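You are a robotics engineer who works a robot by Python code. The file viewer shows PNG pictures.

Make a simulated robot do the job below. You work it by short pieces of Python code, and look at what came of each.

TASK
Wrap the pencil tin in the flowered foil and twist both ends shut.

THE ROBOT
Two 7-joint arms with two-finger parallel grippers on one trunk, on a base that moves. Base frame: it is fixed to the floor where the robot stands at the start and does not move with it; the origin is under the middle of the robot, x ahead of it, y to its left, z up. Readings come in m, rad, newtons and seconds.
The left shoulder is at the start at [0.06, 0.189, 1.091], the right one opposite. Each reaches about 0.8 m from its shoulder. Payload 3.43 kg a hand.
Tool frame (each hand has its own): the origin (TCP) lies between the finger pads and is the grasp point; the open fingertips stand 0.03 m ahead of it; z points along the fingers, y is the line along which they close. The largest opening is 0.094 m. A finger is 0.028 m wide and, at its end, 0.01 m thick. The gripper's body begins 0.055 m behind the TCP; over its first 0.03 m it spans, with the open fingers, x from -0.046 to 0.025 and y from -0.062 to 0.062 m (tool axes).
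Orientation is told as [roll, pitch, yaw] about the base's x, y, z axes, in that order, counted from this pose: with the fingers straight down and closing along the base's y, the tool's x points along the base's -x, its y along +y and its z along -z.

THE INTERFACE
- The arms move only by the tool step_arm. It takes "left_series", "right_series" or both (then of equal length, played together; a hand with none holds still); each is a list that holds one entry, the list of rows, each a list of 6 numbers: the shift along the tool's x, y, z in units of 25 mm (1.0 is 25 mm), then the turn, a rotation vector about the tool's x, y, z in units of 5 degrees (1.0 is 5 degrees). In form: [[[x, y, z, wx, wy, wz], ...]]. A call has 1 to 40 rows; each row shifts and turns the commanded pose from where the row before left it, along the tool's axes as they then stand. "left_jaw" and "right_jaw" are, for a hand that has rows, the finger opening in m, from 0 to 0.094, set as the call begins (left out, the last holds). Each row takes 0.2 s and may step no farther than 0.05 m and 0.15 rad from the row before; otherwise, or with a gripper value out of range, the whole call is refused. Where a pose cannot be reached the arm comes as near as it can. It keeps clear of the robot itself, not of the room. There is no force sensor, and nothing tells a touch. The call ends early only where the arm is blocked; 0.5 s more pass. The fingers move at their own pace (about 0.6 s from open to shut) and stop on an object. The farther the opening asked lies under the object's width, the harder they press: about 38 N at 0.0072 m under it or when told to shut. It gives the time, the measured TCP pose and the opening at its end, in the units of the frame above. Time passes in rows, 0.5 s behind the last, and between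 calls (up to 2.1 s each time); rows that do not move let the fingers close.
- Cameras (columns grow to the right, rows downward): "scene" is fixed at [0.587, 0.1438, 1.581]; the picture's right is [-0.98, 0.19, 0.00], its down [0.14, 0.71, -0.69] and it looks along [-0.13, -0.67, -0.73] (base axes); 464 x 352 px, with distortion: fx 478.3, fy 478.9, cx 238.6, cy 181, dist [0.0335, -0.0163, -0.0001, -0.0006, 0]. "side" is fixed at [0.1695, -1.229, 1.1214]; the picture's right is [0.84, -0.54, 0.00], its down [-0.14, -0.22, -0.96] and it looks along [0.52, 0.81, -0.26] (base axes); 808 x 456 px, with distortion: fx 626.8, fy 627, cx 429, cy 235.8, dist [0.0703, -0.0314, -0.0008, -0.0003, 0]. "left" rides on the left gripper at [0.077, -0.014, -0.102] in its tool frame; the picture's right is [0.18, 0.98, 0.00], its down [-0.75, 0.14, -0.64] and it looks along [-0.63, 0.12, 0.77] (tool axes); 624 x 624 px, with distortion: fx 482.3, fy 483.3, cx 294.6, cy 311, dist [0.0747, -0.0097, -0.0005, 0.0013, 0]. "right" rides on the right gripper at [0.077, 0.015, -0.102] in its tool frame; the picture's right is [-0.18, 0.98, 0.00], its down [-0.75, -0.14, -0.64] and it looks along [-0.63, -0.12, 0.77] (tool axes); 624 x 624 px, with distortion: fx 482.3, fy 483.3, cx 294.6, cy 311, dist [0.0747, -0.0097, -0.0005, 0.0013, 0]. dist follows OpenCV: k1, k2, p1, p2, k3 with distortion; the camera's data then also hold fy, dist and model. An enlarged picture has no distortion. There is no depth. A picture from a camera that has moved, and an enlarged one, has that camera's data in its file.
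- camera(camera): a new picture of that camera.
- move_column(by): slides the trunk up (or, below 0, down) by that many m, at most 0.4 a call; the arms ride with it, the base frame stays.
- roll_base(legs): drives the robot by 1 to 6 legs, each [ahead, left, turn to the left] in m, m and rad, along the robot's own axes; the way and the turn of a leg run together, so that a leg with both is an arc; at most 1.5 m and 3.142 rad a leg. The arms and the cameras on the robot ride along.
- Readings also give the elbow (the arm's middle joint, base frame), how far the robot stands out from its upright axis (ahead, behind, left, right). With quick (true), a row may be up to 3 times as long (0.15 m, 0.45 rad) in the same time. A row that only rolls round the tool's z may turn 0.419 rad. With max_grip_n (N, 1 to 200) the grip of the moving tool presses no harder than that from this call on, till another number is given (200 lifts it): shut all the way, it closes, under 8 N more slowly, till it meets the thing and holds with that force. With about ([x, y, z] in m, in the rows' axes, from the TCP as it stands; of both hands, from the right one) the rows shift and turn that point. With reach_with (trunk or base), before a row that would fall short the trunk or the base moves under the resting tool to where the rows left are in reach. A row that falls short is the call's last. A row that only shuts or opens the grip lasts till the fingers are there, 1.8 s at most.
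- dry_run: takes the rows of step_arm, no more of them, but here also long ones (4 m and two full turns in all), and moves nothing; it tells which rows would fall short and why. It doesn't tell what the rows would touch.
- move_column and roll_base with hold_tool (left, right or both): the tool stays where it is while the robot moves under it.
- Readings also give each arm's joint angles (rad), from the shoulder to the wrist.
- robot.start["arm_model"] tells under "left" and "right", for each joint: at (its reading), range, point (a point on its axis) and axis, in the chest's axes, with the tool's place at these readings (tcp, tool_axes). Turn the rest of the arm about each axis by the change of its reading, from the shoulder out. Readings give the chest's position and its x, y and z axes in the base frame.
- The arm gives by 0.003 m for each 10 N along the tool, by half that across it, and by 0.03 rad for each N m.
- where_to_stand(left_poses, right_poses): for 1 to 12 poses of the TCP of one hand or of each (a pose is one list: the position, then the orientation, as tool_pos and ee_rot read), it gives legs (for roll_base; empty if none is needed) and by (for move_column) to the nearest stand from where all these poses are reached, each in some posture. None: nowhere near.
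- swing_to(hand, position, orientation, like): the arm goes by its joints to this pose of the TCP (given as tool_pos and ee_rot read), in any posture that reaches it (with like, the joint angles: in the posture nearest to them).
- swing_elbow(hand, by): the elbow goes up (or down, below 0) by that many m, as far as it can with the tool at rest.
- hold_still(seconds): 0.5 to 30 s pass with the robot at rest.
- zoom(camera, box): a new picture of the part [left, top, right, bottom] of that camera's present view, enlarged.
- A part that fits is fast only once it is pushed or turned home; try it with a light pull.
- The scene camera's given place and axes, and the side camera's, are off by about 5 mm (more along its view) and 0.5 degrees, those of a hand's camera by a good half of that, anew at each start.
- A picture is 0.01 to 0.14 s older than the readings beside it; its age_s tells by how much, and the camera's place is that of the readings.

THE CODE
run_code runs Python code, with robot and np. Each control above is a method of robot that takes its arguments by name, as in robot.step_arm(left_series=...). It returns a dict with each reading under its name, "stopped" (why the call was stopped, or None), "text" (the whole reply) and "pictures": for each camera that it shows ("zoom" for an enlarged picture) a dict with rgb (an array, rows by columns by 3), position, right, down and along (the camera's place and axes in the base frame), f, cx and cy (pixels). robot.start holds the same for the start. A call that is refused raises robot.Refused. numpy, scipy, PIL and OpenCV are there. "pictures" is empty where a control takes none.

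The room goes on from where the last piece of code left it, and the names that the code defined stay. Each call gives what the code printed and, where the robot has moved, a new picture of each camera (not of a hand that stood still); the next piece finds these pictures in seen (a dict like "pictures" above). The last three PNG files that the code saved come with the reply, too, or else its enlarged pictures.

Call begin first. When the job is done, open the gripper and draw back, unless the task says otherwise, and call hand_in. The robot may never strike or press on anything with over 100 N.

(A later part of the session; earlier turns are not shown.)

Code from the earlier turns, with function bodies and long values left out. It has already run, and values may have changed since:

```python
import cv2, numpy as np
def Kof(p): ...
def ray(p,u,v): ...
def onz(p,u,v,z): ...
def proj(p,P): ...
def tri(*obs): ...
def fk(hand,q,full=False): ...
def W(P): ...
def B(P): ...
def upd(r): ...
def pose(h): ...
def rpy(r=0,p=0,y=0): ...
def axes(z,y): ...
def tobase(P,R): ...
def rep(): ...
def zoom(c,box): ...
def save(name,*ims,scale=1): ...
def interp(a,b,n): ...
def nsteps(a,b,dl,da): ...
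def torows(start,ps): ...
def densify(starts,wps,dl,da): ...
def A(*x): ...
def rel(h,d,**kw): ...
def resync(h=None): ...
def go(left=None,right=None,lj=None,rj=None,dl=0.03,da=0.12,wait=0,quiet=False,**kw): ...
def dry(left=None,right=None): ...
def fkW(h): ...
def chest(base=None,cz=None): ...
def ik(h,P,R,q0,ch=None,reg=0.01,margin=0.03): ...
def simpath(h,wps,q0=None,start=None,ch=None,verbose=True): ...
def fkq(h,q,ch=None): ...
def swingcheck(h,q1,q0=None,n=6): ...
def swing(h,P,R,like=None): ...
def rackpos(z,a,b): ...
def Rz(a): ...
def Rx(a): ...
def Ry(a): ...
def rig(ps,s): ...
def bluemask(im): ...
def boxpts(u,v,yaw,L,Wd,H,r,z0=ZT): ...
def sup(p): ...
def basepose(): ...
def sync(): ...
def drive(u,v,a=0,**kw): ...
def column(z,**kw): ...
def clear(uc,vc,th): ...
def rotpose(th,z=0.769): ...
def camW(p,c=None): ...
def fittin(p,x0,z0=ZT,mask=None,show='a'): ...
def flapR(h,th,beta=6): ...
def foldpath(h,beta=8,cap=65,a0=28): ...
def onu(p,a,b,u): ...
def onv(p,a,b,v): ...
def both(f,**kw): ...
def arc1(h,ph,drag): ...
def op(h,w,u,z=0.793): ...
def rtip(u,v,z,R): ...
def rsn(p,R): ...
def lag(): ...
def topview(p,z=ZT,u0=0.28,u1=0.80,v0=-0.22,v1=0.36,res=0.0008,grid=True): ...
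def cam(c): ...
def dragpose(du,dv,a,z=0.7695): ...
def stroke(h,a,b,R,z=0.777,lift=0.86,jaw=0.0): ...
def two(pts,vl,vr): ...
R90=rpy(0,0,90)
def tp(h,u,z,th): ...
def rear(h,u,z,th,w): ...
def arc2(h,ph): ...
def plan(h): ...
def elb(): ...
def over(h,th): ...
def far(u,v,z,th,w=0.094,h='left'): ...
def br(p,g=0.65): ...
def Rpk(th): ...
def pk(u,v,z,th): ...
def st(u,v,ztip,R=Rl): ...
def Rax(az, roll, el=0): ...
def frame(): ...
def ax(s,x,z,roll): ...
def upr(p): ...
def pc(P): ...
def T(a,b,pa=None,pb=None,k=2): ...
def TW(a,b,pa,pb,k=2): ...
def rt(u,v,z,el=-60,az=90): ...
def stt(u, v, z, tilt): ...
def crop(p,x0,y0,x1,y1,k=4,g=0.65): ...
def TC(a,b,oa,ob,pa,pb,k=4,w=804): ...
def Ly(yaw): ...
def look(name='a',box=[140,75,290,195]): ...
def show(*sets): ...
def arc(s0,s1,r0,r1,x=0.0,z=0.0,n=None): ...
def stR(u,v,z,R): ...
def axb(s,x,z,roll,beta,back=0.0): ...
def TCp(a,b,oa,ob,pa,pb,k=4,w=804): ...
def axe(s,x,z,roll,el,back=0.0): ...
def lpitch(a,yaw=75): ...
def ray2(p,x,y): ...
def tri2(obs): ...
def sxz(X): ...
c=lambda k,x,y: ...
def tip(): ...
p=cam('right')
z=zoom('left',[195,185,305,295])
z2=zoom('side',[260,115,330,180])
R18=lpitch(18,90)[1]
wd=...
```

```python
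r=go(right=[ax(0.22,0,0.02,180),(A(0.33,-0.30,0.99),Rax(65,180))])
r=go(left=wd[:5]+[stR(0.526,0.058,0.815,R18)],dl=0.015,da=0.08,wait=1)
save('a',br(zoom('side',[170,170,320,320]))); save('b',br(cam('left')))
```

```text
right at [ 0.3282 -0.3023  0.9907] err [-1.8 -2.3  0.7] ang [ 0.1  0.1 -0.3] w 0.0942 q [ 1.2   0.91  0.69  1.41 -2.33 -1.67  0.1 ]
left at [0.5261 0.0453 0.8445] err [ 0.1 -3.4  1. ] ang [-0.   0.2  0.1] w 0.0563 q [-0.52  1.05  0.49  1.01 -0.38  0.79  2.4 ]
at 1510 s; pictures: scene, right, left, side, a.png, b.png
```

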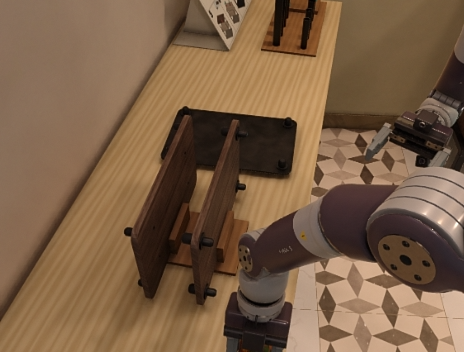

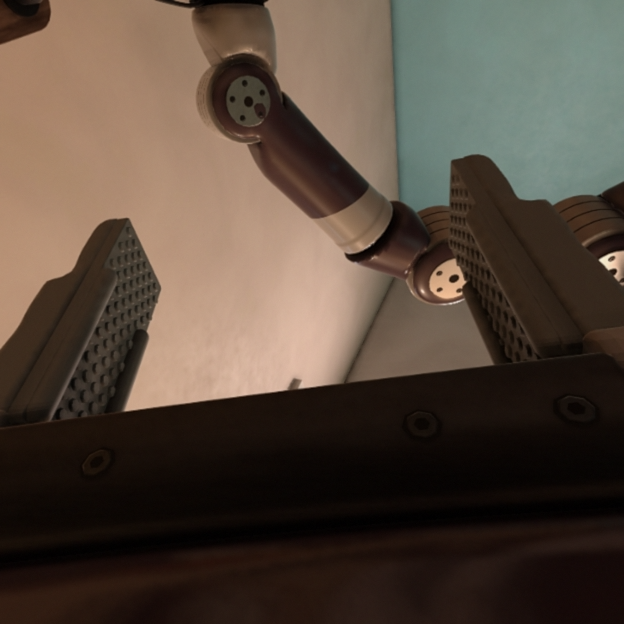

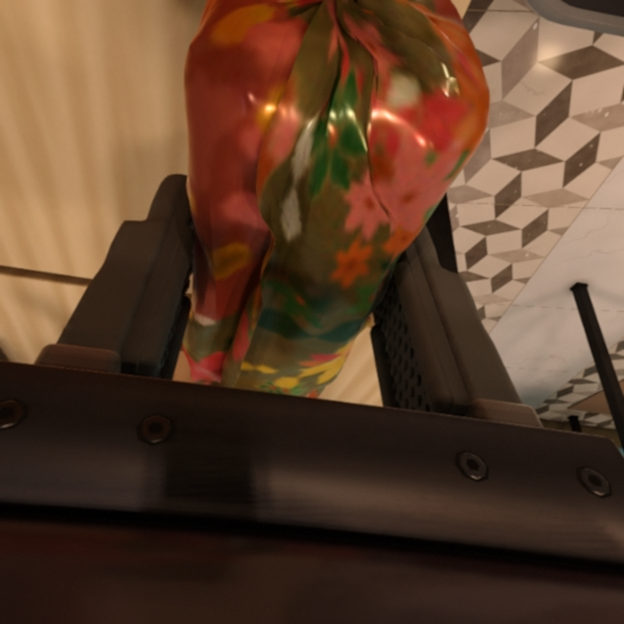

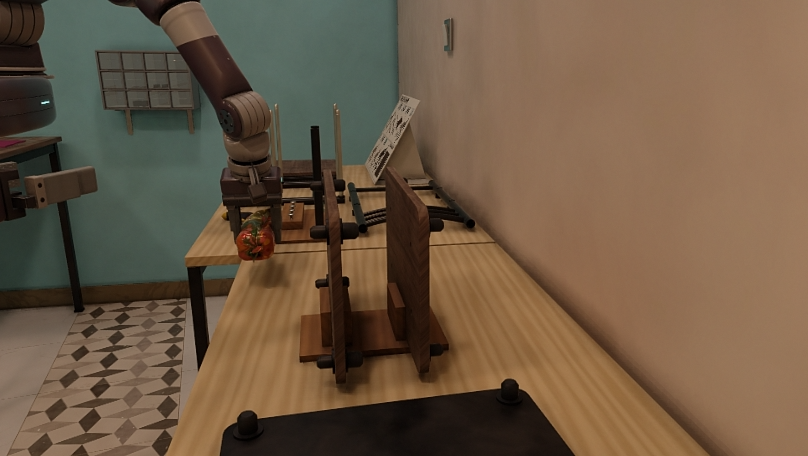

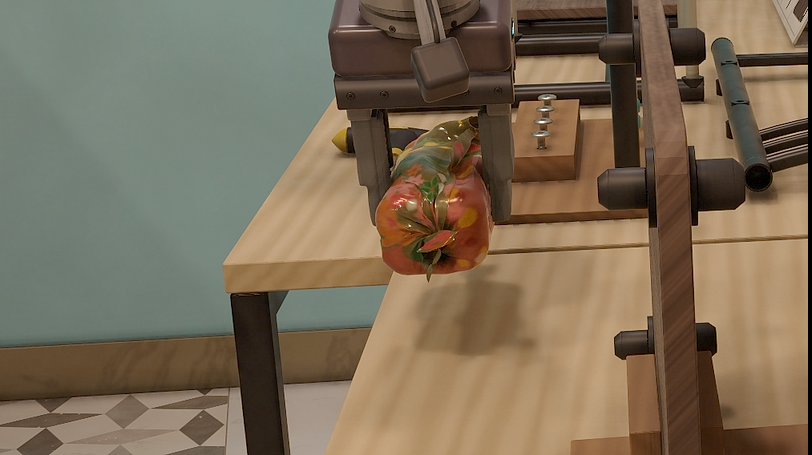

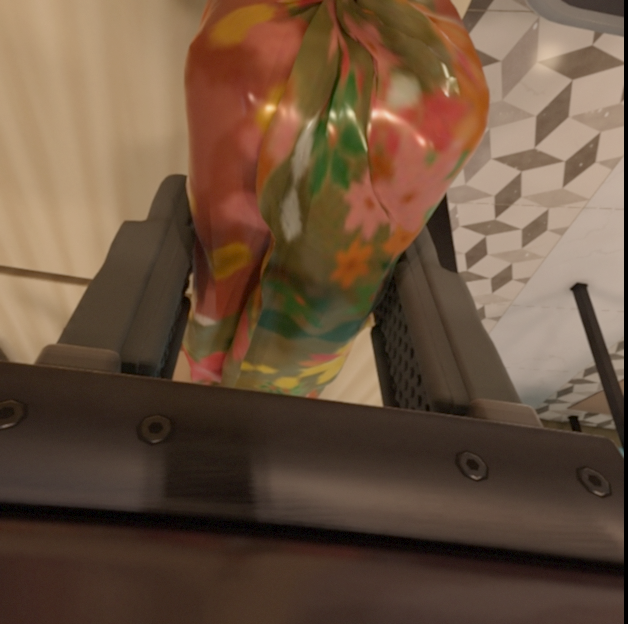

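```python
ims=[]
r=go(left=[stR(0.535,0.058,0.785,R18)],dl=0.008,wait=1); ims.append(br(zoom('side',[215,215,295,305])))
for z in (0.770,0.763,0.757):
    r=go(left=[stR(0.535,0.058,z,R18)],dl=0.003,wait=1); ims.append(br(zoom('side',[215,215,295,305])))
save('a',*ims[:2]); save('b',*ims[2:])
```

```text
left at [0.536  0.047  0.8127] err [ 1.  -1.7 -0.8] ang [0.1 0.2 0.1] w 0.0563 q [-0.51  1.18  0.46  0.92 -0.38  0.8   2.38]
left at [0.5355 0.0467 0.7984] err [ 0.5 -2.  -0.1] ang [0.1 0.2 0.1] w 0.0563 q [-0.51  1.23  0.45  0.88 -0.39  0.79  2.39]
left at [0.5344 0.0471 0.7906] err [-0.6 -1.6 -0.9] ang [0.3 0.1 0.1] w 0.0563 q [-0.52  1.25  0.44  0.86 -0.39  0.79  2.39]
left at [0.536  0.0453 0.7866] err [ 1.  -3.4  1.1] ang [-0.   0.3  0.3] w 0.0563 q [-0.51  1.27  0.43  0.85 -0.38  0.79  2.38]
at 1515 s; pictures: scene, right, left, side, a.png, b.png
```

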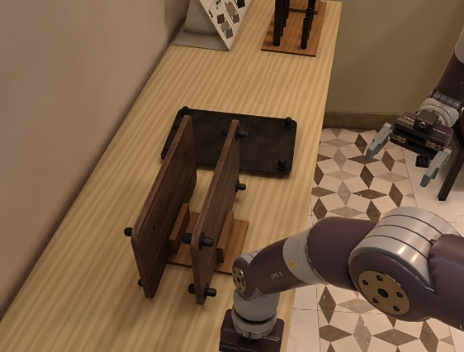

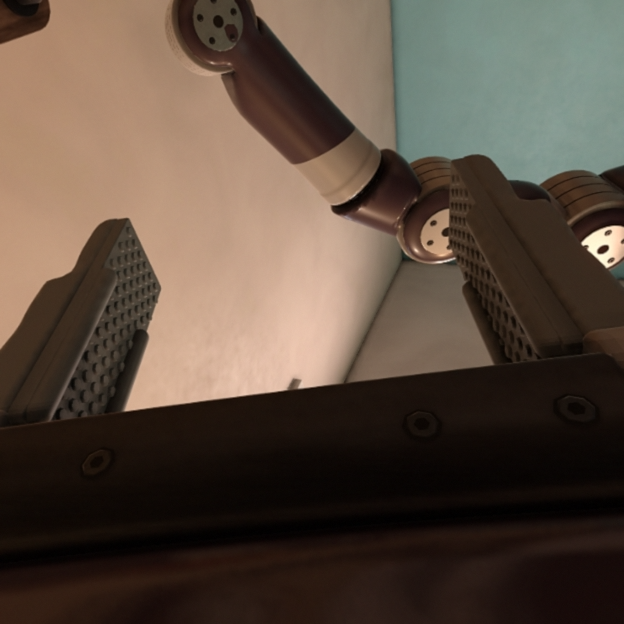

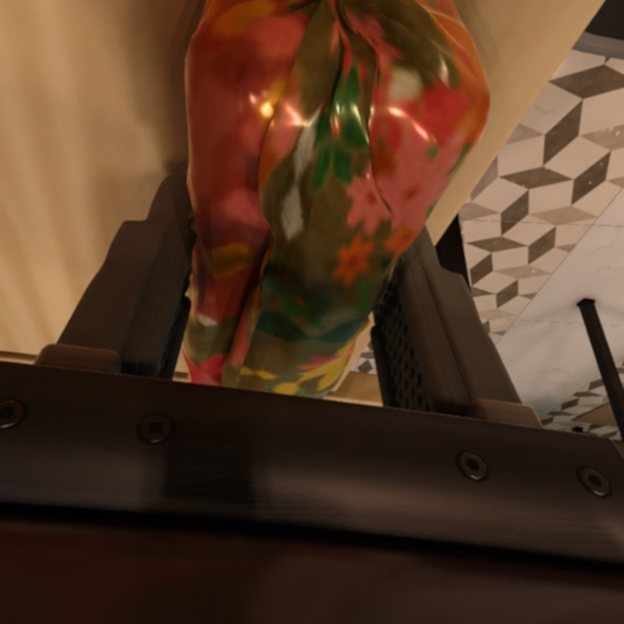

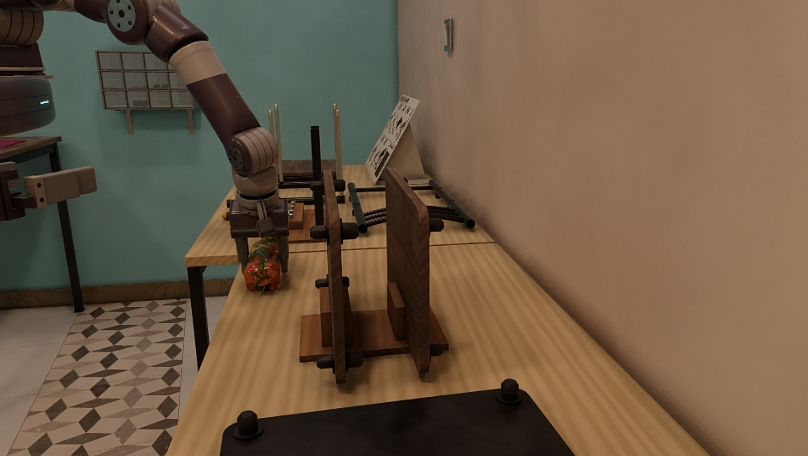

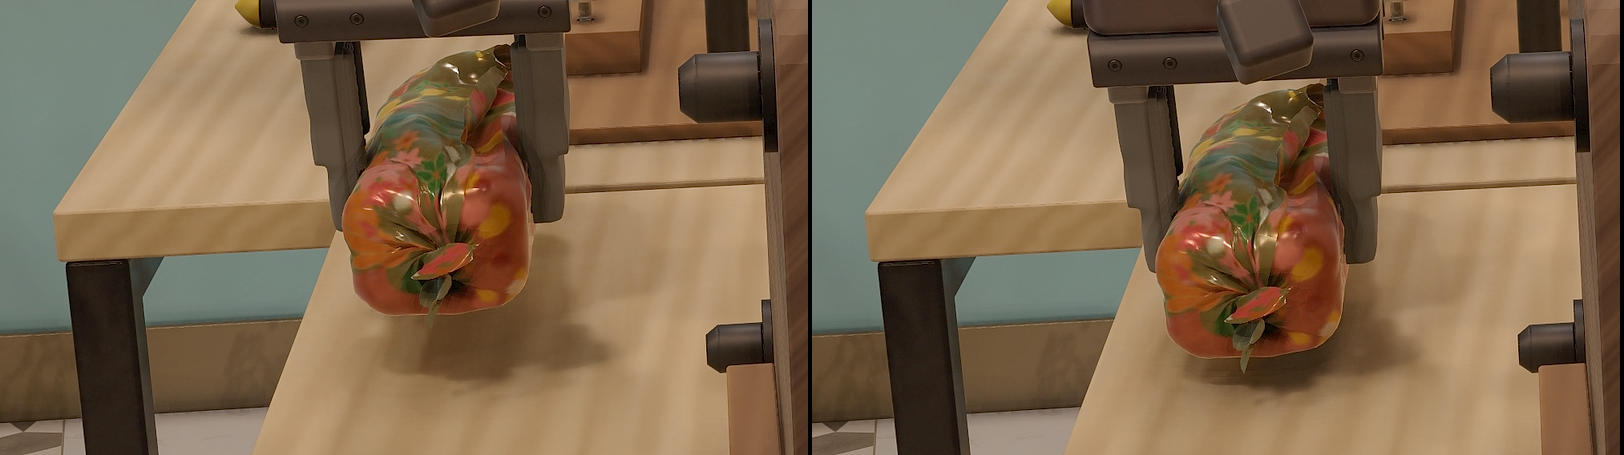

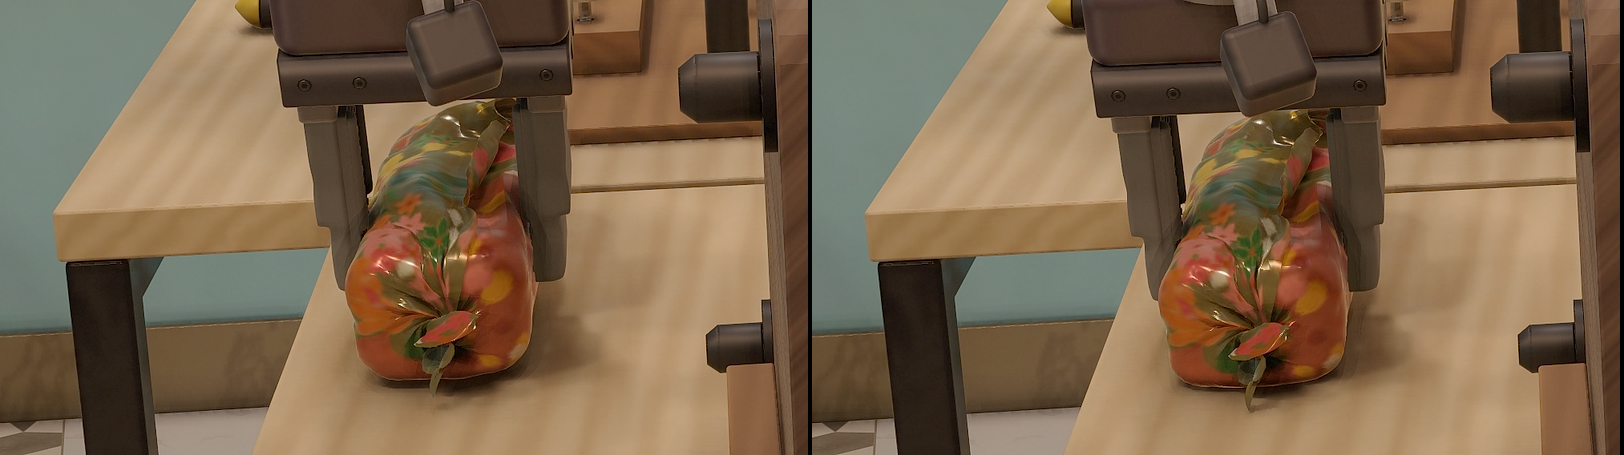

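```python
ims=[]
P0=stR(0.535,0.058,0.755,R18)
r=go(left=[P0],dl=0.002,wait=1)
for w in (0.058,0.062,0.069,0.084):
    r=go(left=[P0],lj=w,wait=2); ims.append(br(zoom('side',[215,215,295,305])))
save('a',*ims[:2]); save('b',*ims[2:]); save('c',br(cam('left')))
```

```text
left at [0.5358 0.0453 0.7863] err [ 0.8 -3.4  2.8] ang [-0.1  0.2  0.3] w 0.0563 q [-0.51  1.27  0.43  0.85 -0.38  0.79  2.38]
left at [0.536  0.047  0.7833] err [ 1.  -1.7 -0.2] ang [-0.1  0.3  0.1] w 0.0594 q [-0.51  1.28  0.43  0.84 -0.38  0.79  2.38]
left at [0.5358 0.047  0.7834] err [ 0.8 -1.8 -0.1] ang [-0.   0.5  0.2] w 0.0621 q [-0.51  1.28  0.43  0.84 -0.38  0.79  2.38]
left at [0.5355 0.0469 0.7835] err [ 0.5 -1.8 -0. ] ang [-0.   0.5  0.2] w 0.0693 q [-0.51  1.28  0.43  0.84 -0.38  0.79  2.38]
left at [0.5362 0.047  0.7836] err [ 1.2 -1.7  0.1] ang [0.1 0.4 0.2] w 0.0841 q [-0.51  1.28  0.43  0.84 -0.38  0.8   2.38]
at 1519 s; pictures: scene, right, left, side, a.png, b.png, c.png
```

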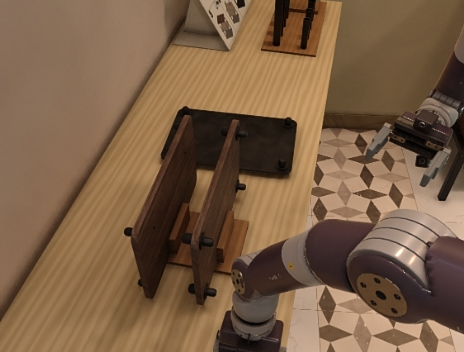

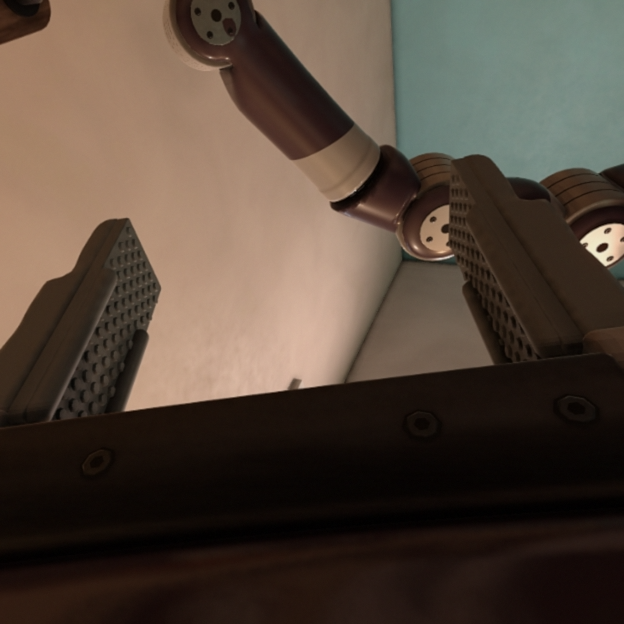

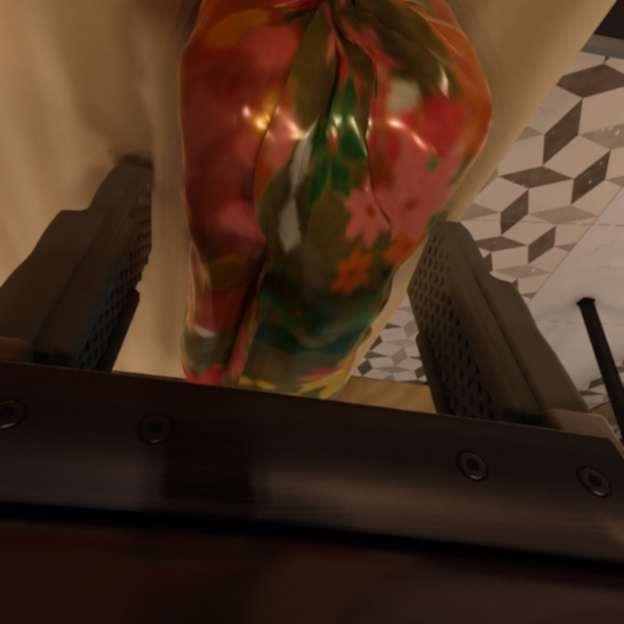

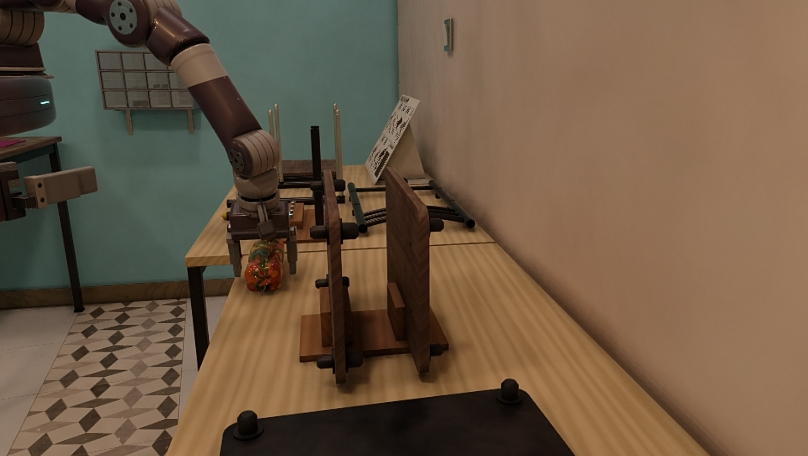

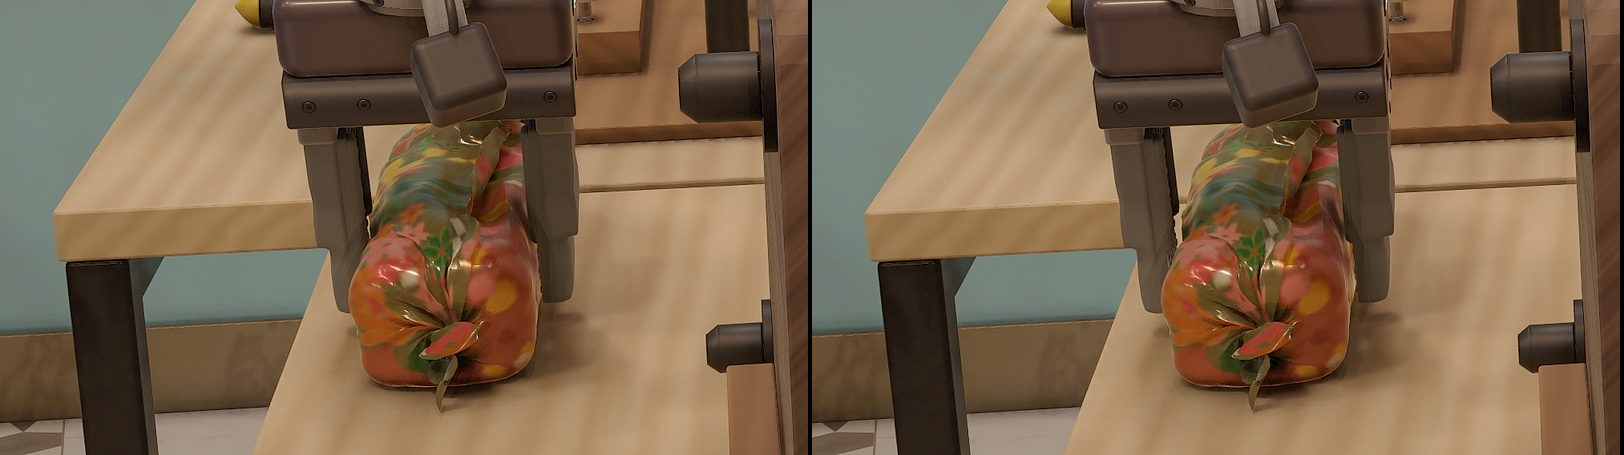

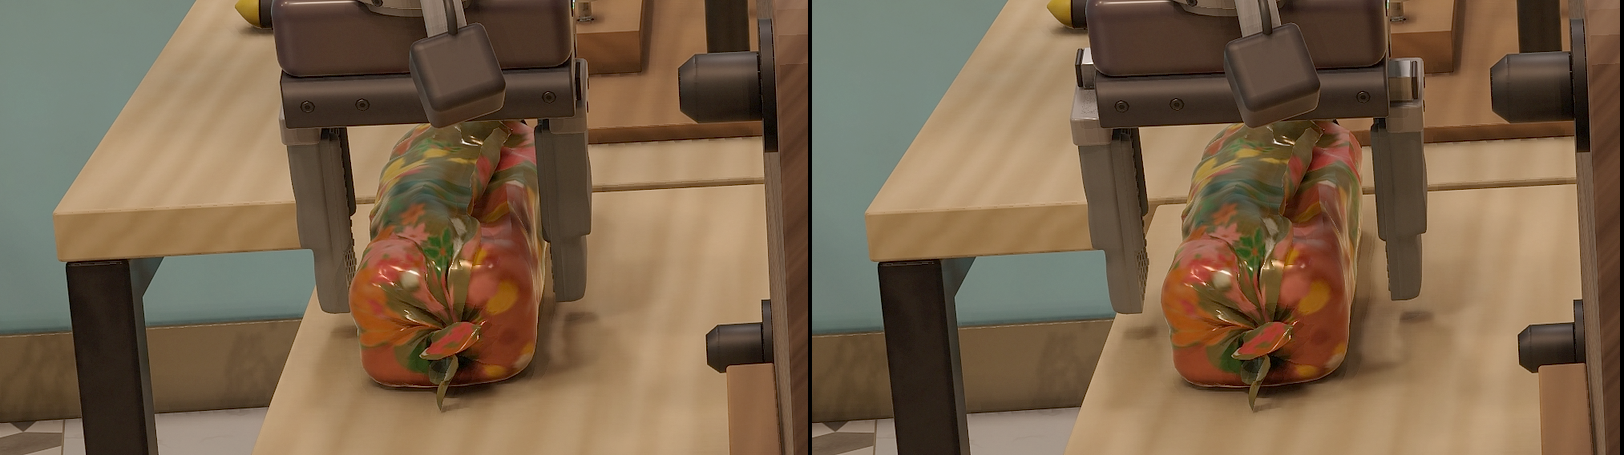

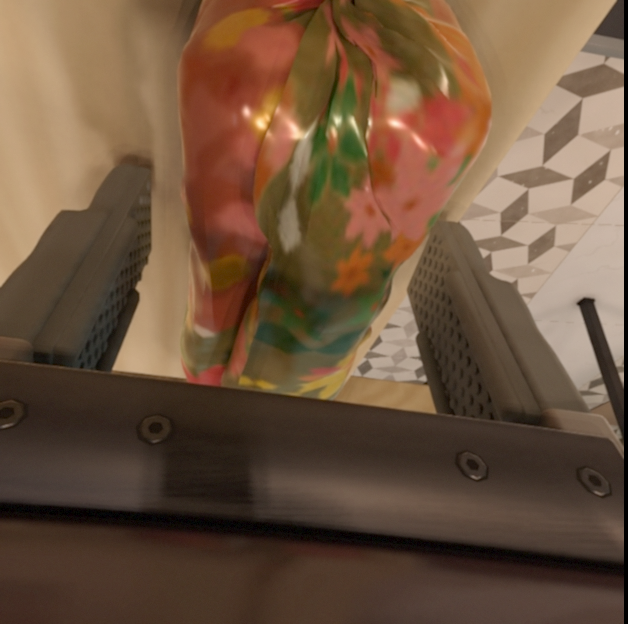

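```python
r=go(left=[stR(0.535,0.058,0.775,R18)],lj=0.094,dl=0.006,wait=0)
r=go(left=[stR(0.535,0.058,0.83,R18)],dl=0.015,wait=0)
r=go(left=[stR(0.53,0.14,0.87,R90)],dl=0.02,wait=2)
p=cam('left'); save('a',br(p)); save('b',br(zoom('side',[215,215,295,305])))
```

```text
left at [0.5351 0.0469 0.8028] err [ 0.1 -1.9 -0.7] ang [0.1 0.4 0.1] w 0.094 q [-0.51  1.21  0.44  0.88 -0.38  0.8   2.38]
left at [0.5352 0.0474 0.8567] err [ 0.2 -1.4 -1.8] ang [0.1 0.4 0.1] w 0.094 q [-0.51  1.04  0.47  1.   -0.37  0.83  2.36]
left at [0.5313 0.1381 0.8993] err [ 1.3 -1.9 -0.7] ang [-0.   0.1  0.3] w 0.094 q [-0.19  0.7   0.6   1.33  0.    0.51  1.77]
at 1523 s; pictures: scene, right, left, side, a.png, b.png
```

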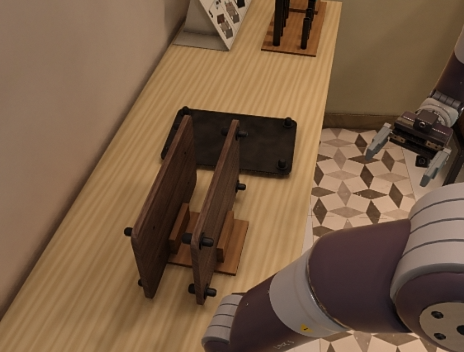

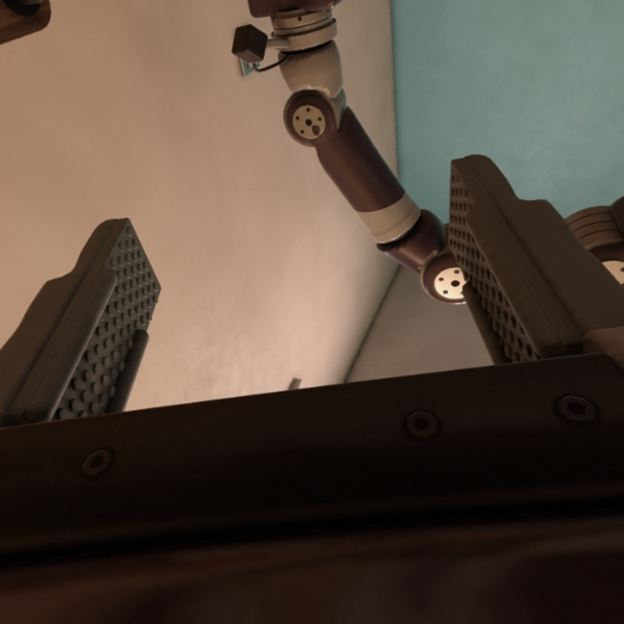

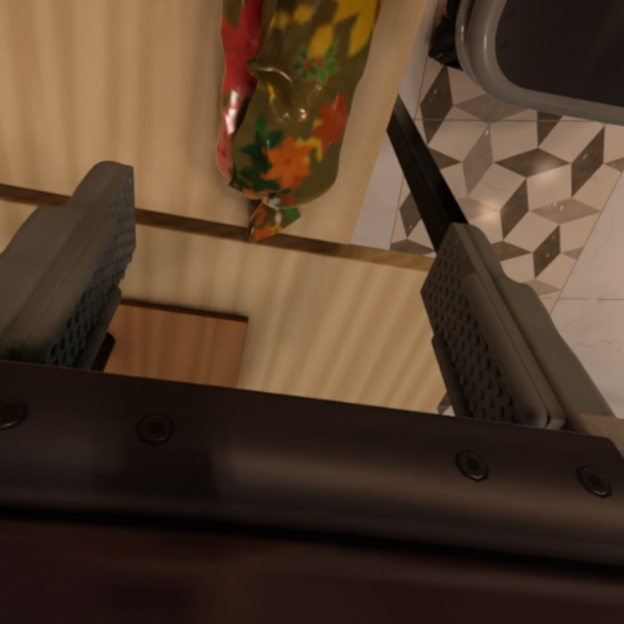

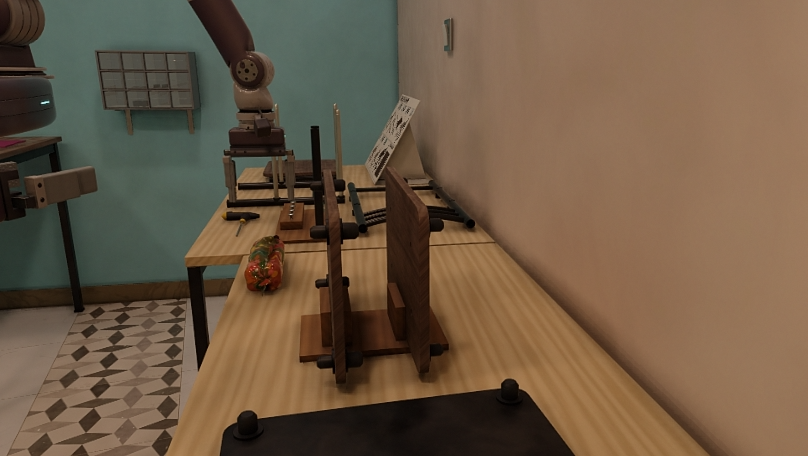

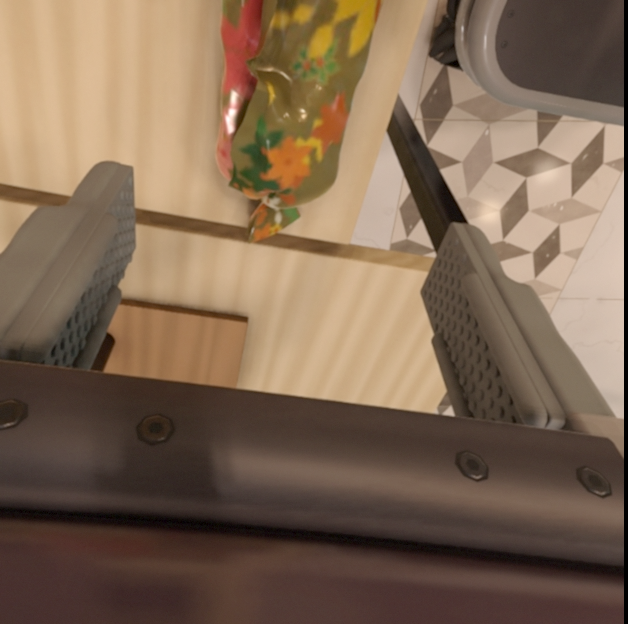

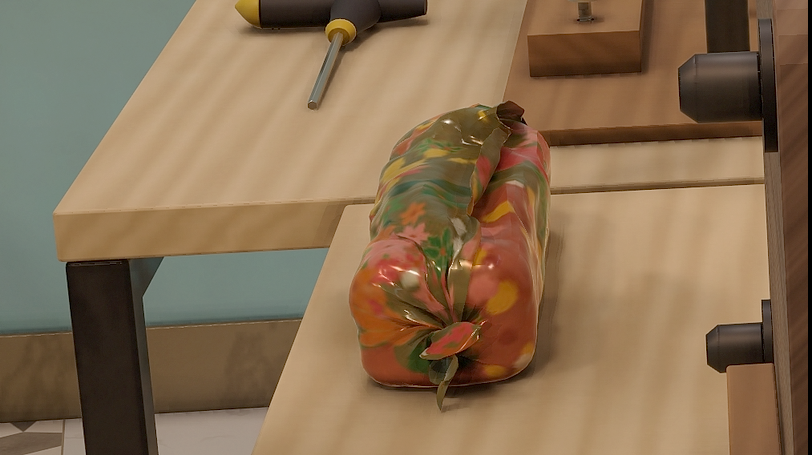

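```python
r=go(left=[stR(0.53,0.03,0.90,R90)],dl=0.02,wait=2)
p=cam('left'); save('a',br(p))
z=zoom('left',[120,0,480,360]); save('b',br(z))
print(np.round(Ly(150),2))
w2=[stR(0.53,0.08,0.90,Ly(120)),stR(0.56,0.10,0.87,Ly(150)),stR(0.58,0.11,0.83,Ly(160))]
simpath('left',w2)
```

```text
left at [0.532  0.0275 0.9286] err [ 2.  -2.5 -1.4] ang [-0.   0.2  0.3] w 0.094 q [-0.43  0.74  0.51  1.24  0.    0.65  2.  ]
[[ 0.87 -0.5   0.  ]
 [-0.5  -0.87  0.  ]
 [ 0.    0.   -1.  ]]
  [0.53 0.08 0.93] q [-0.33  0.67  0.56  1.32  0.    0.59  2.42] err 0.0
  [0.56 0.1  0.9 ] q [-0.27  0.82  0.52  1.19  0.    0.61  2.89] err 0.0
  [0.58 0.11 0.86] q [-0.22  1.31 -0.21  1.51  0.04  0.54  2.97] err 0.006
at 1525 s; pictures: scene, right, left, side, a.png, b.png
```

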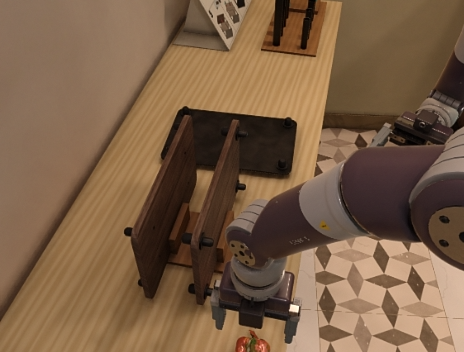

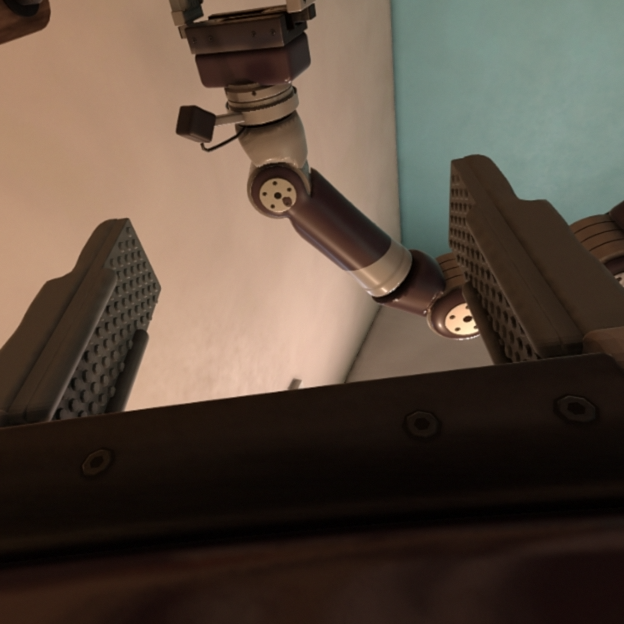

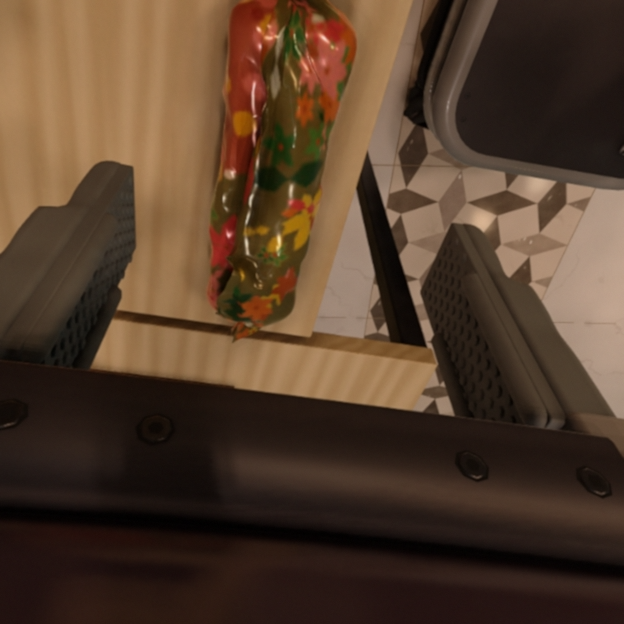

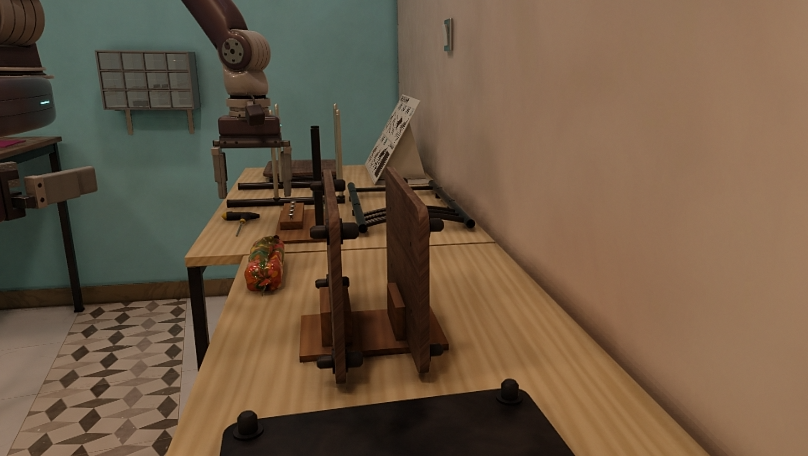

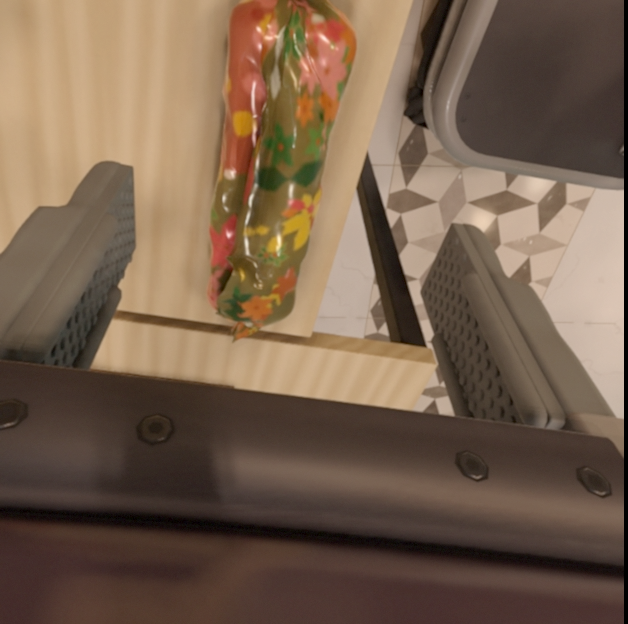

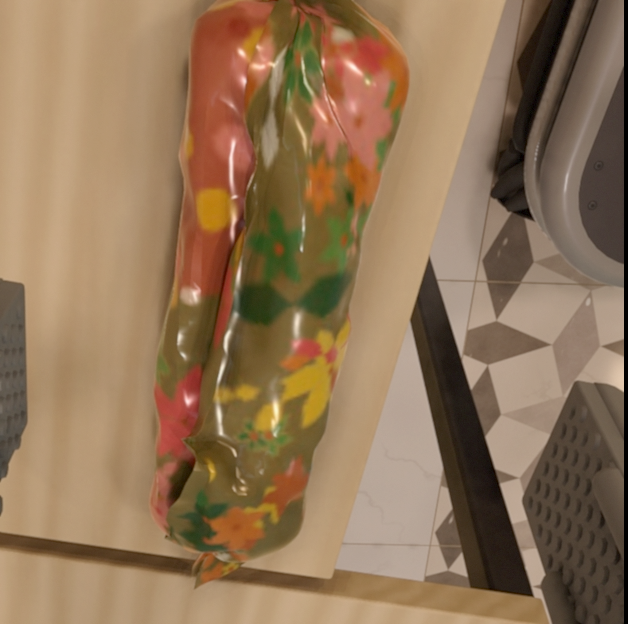

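```python
w2=[stR(0.52,0.10,0.89,Ly(45)),stR(0.52,0.11,0.89,Ly(0)),stR(0.52,0.12,0.89,Ly(-50)),stR(0.54,0.13,0.88,Ly(-100)),stR(0.57,0.15,0.85,Ly(-135)),stR(0.585,0.15,0.825,Ly(-140))]
simpath('left',w2)
```

```text
[0.52 0.1  0.92] q [-0.29  0.65  0.6   1.37  0.    0.53  1.08] err 0.0
  [0.52 0.11 0.92] q [-0.27  0.64  0.6   1.38 -0.    0.52  0.27] err 0.0001
  [0.52 0.12 0.92] q [-0.25  0.63  0.61  1.39 -0.    0.52 -0.62] err 0.0002
  [0.54 0.13 0.91] q [-0.21  0.71  0.58  1.31 -0.    0.55 -1.53] err 0.0002
  [0.57 0.15 0.88] q [-0.16  0.87  0.53  1.16  0.    0.58 -2.2 ] err 0.0
  [0.585 0.15  0.855] q [-0.15  0.99  0.49  1.06  0.    0.6  -2.29] err 0.0
at 1525 s; pictures: none, as the robot has not moved
```

```python
r=go(left=w2,dl=0.02,wait=2)
p=cam('left'); save('a',br(p))
```

```text
left at [0.5857 0.1484 0.8555] err [ 0.7 -1.6  0.5] ang [-0.   0.4  0.2] w 0.094 q [-0.15  1.    0.48  1.06  0.    0.62 -2.29]
at 1533 s; pictures: scene, right, left, side, a.png
```

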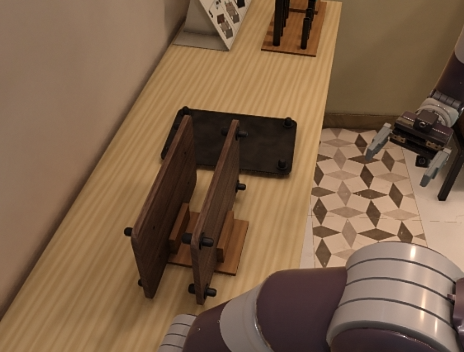

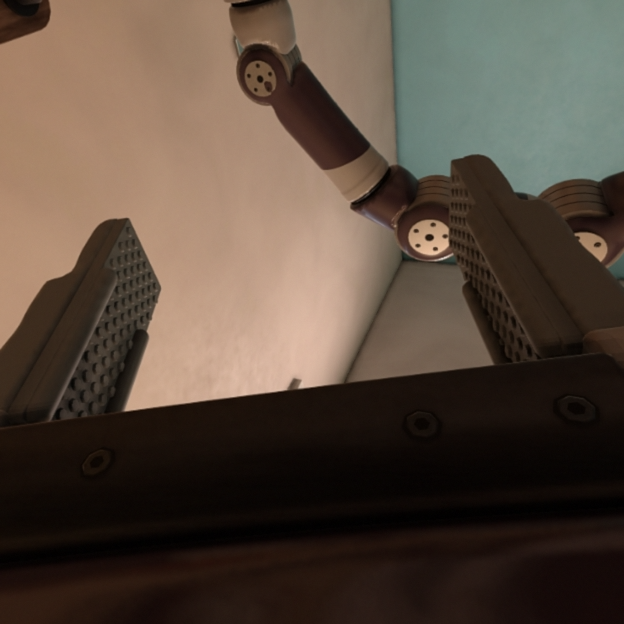

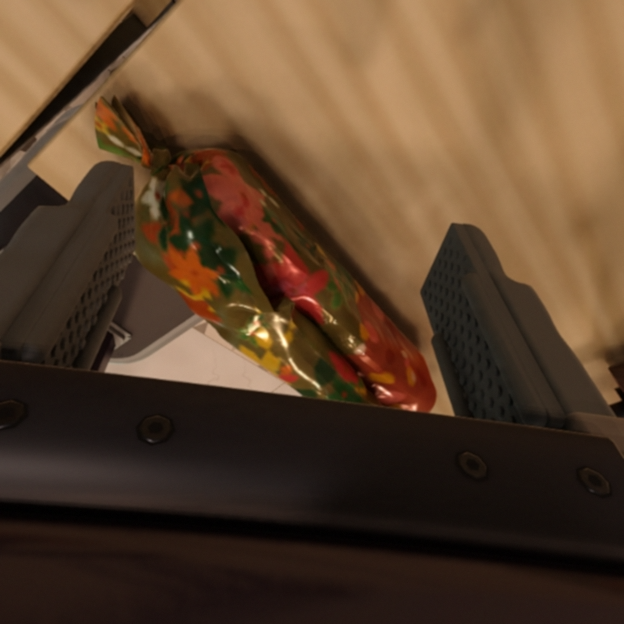

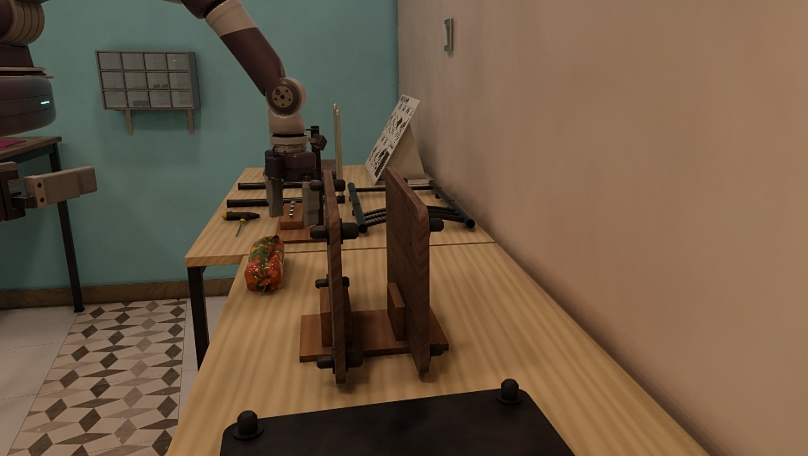

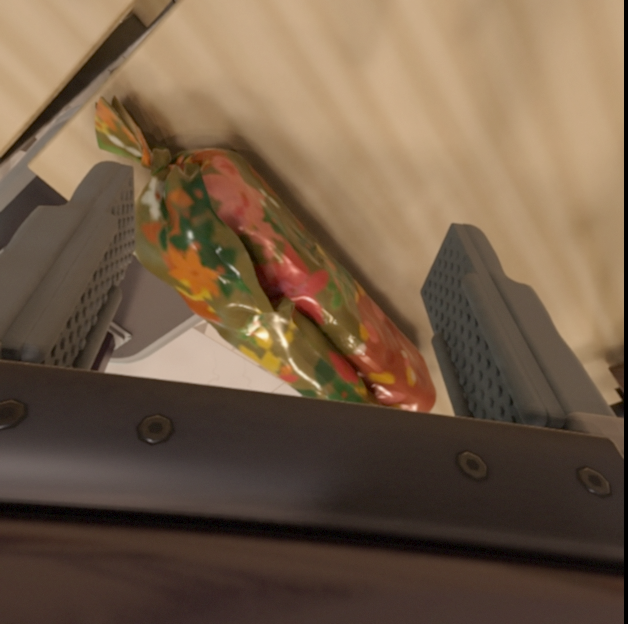

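```python
z=zoom('left',[80,85,220,225]); z2=zoom('left',[190,190,420,420]); save('a',br(z),br(z2))
print(rackpos(zoom('side',[230,230,510,390]),(203,376),(628,340)))
save('b',br(zoom('side',[230,230,510,390])))
```

```text
rack centre [ 0.6929 -0.2191  0.742 ] shift [0.001 0.002 0.   ] angle 1.3
None
at 1533 s; pictures: a.png, b.png
```

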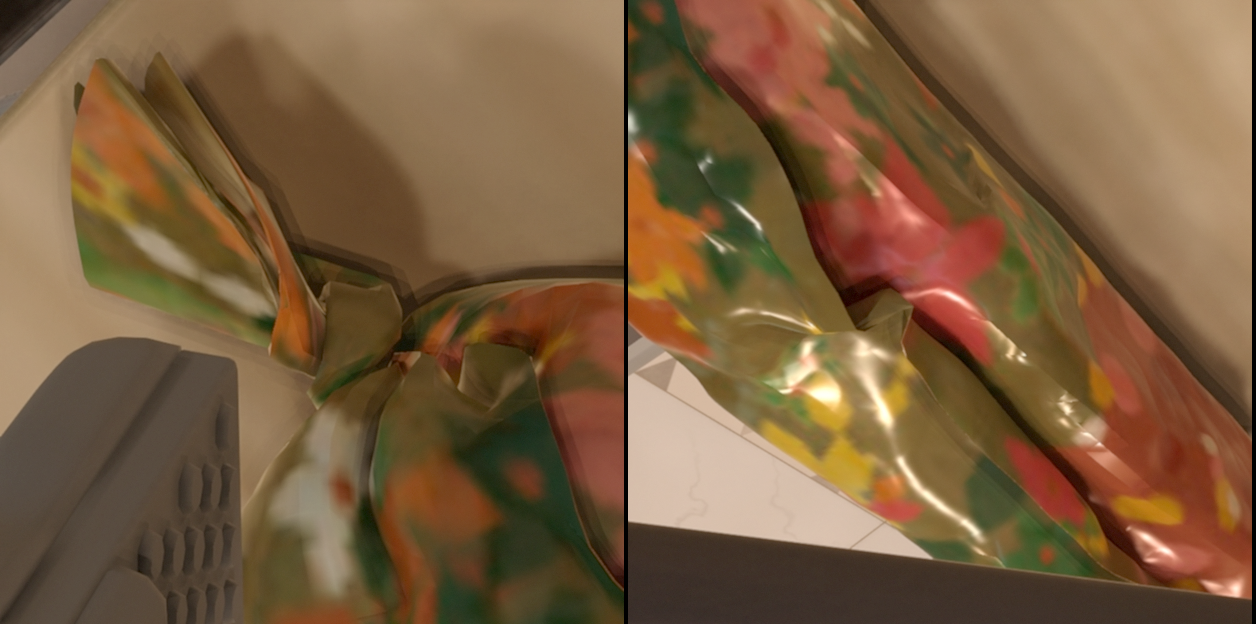

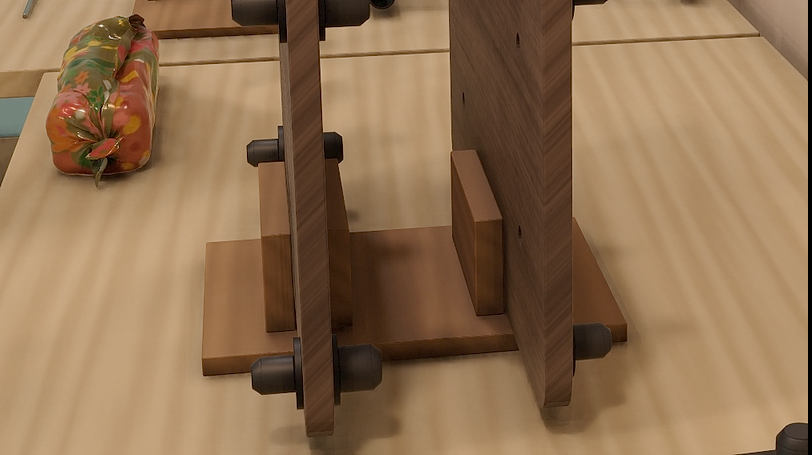

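```python
b0=zoom('side',[230,225,300,300])
w3=[stR(0.56,0.14,0.87,Ly(-130)),stR(0.52,0.13,0.91,Ly(-90)),stR(0.47,0.13,0.95,Ly(-40)),stR(0.44,0.12,0.97,Ly(0))]
simpath('left',w3)
r=go(left=w3,dl=0.02,wait=1)
p0=zoom('left',[0,0,624,624])
robot.hold_still(seconds=15)
b1=zoom('side',[230,225,300,300]); p1=cam('left')
save('a',br(b0),br(b1)); save('b',br(p1))
```

```text
[0.56 0.14 0.9 ] q [-0.18  0.79  0.54  1.23  0.    0.58 -2.09] err 0.0
  [0.52 0.13 0.94] q [-0.22  0.57  0.6   1.42  0.    0.55 -1.35] err 0.0
  [0.47 0.13 0.98] q [-0.25  0.34  0.65  1.64  0.    0.51 -0.44] err 0.0
  [0.44 0.12 1.  ] q [-0.3   0.22  0.66  1.75  0.    0.51  0.31] err 0.0002
left at [0.4395 0.1189 1.    ] err [-0.5 -1.1  0. ] ang [0.1 0.  0.2] w 0.094 q [-0.3   0.23  0.65  1.75  0.    0.51  0.31]
at 1553 s; pictures: scene, right, left, side, a.png, b.png
```

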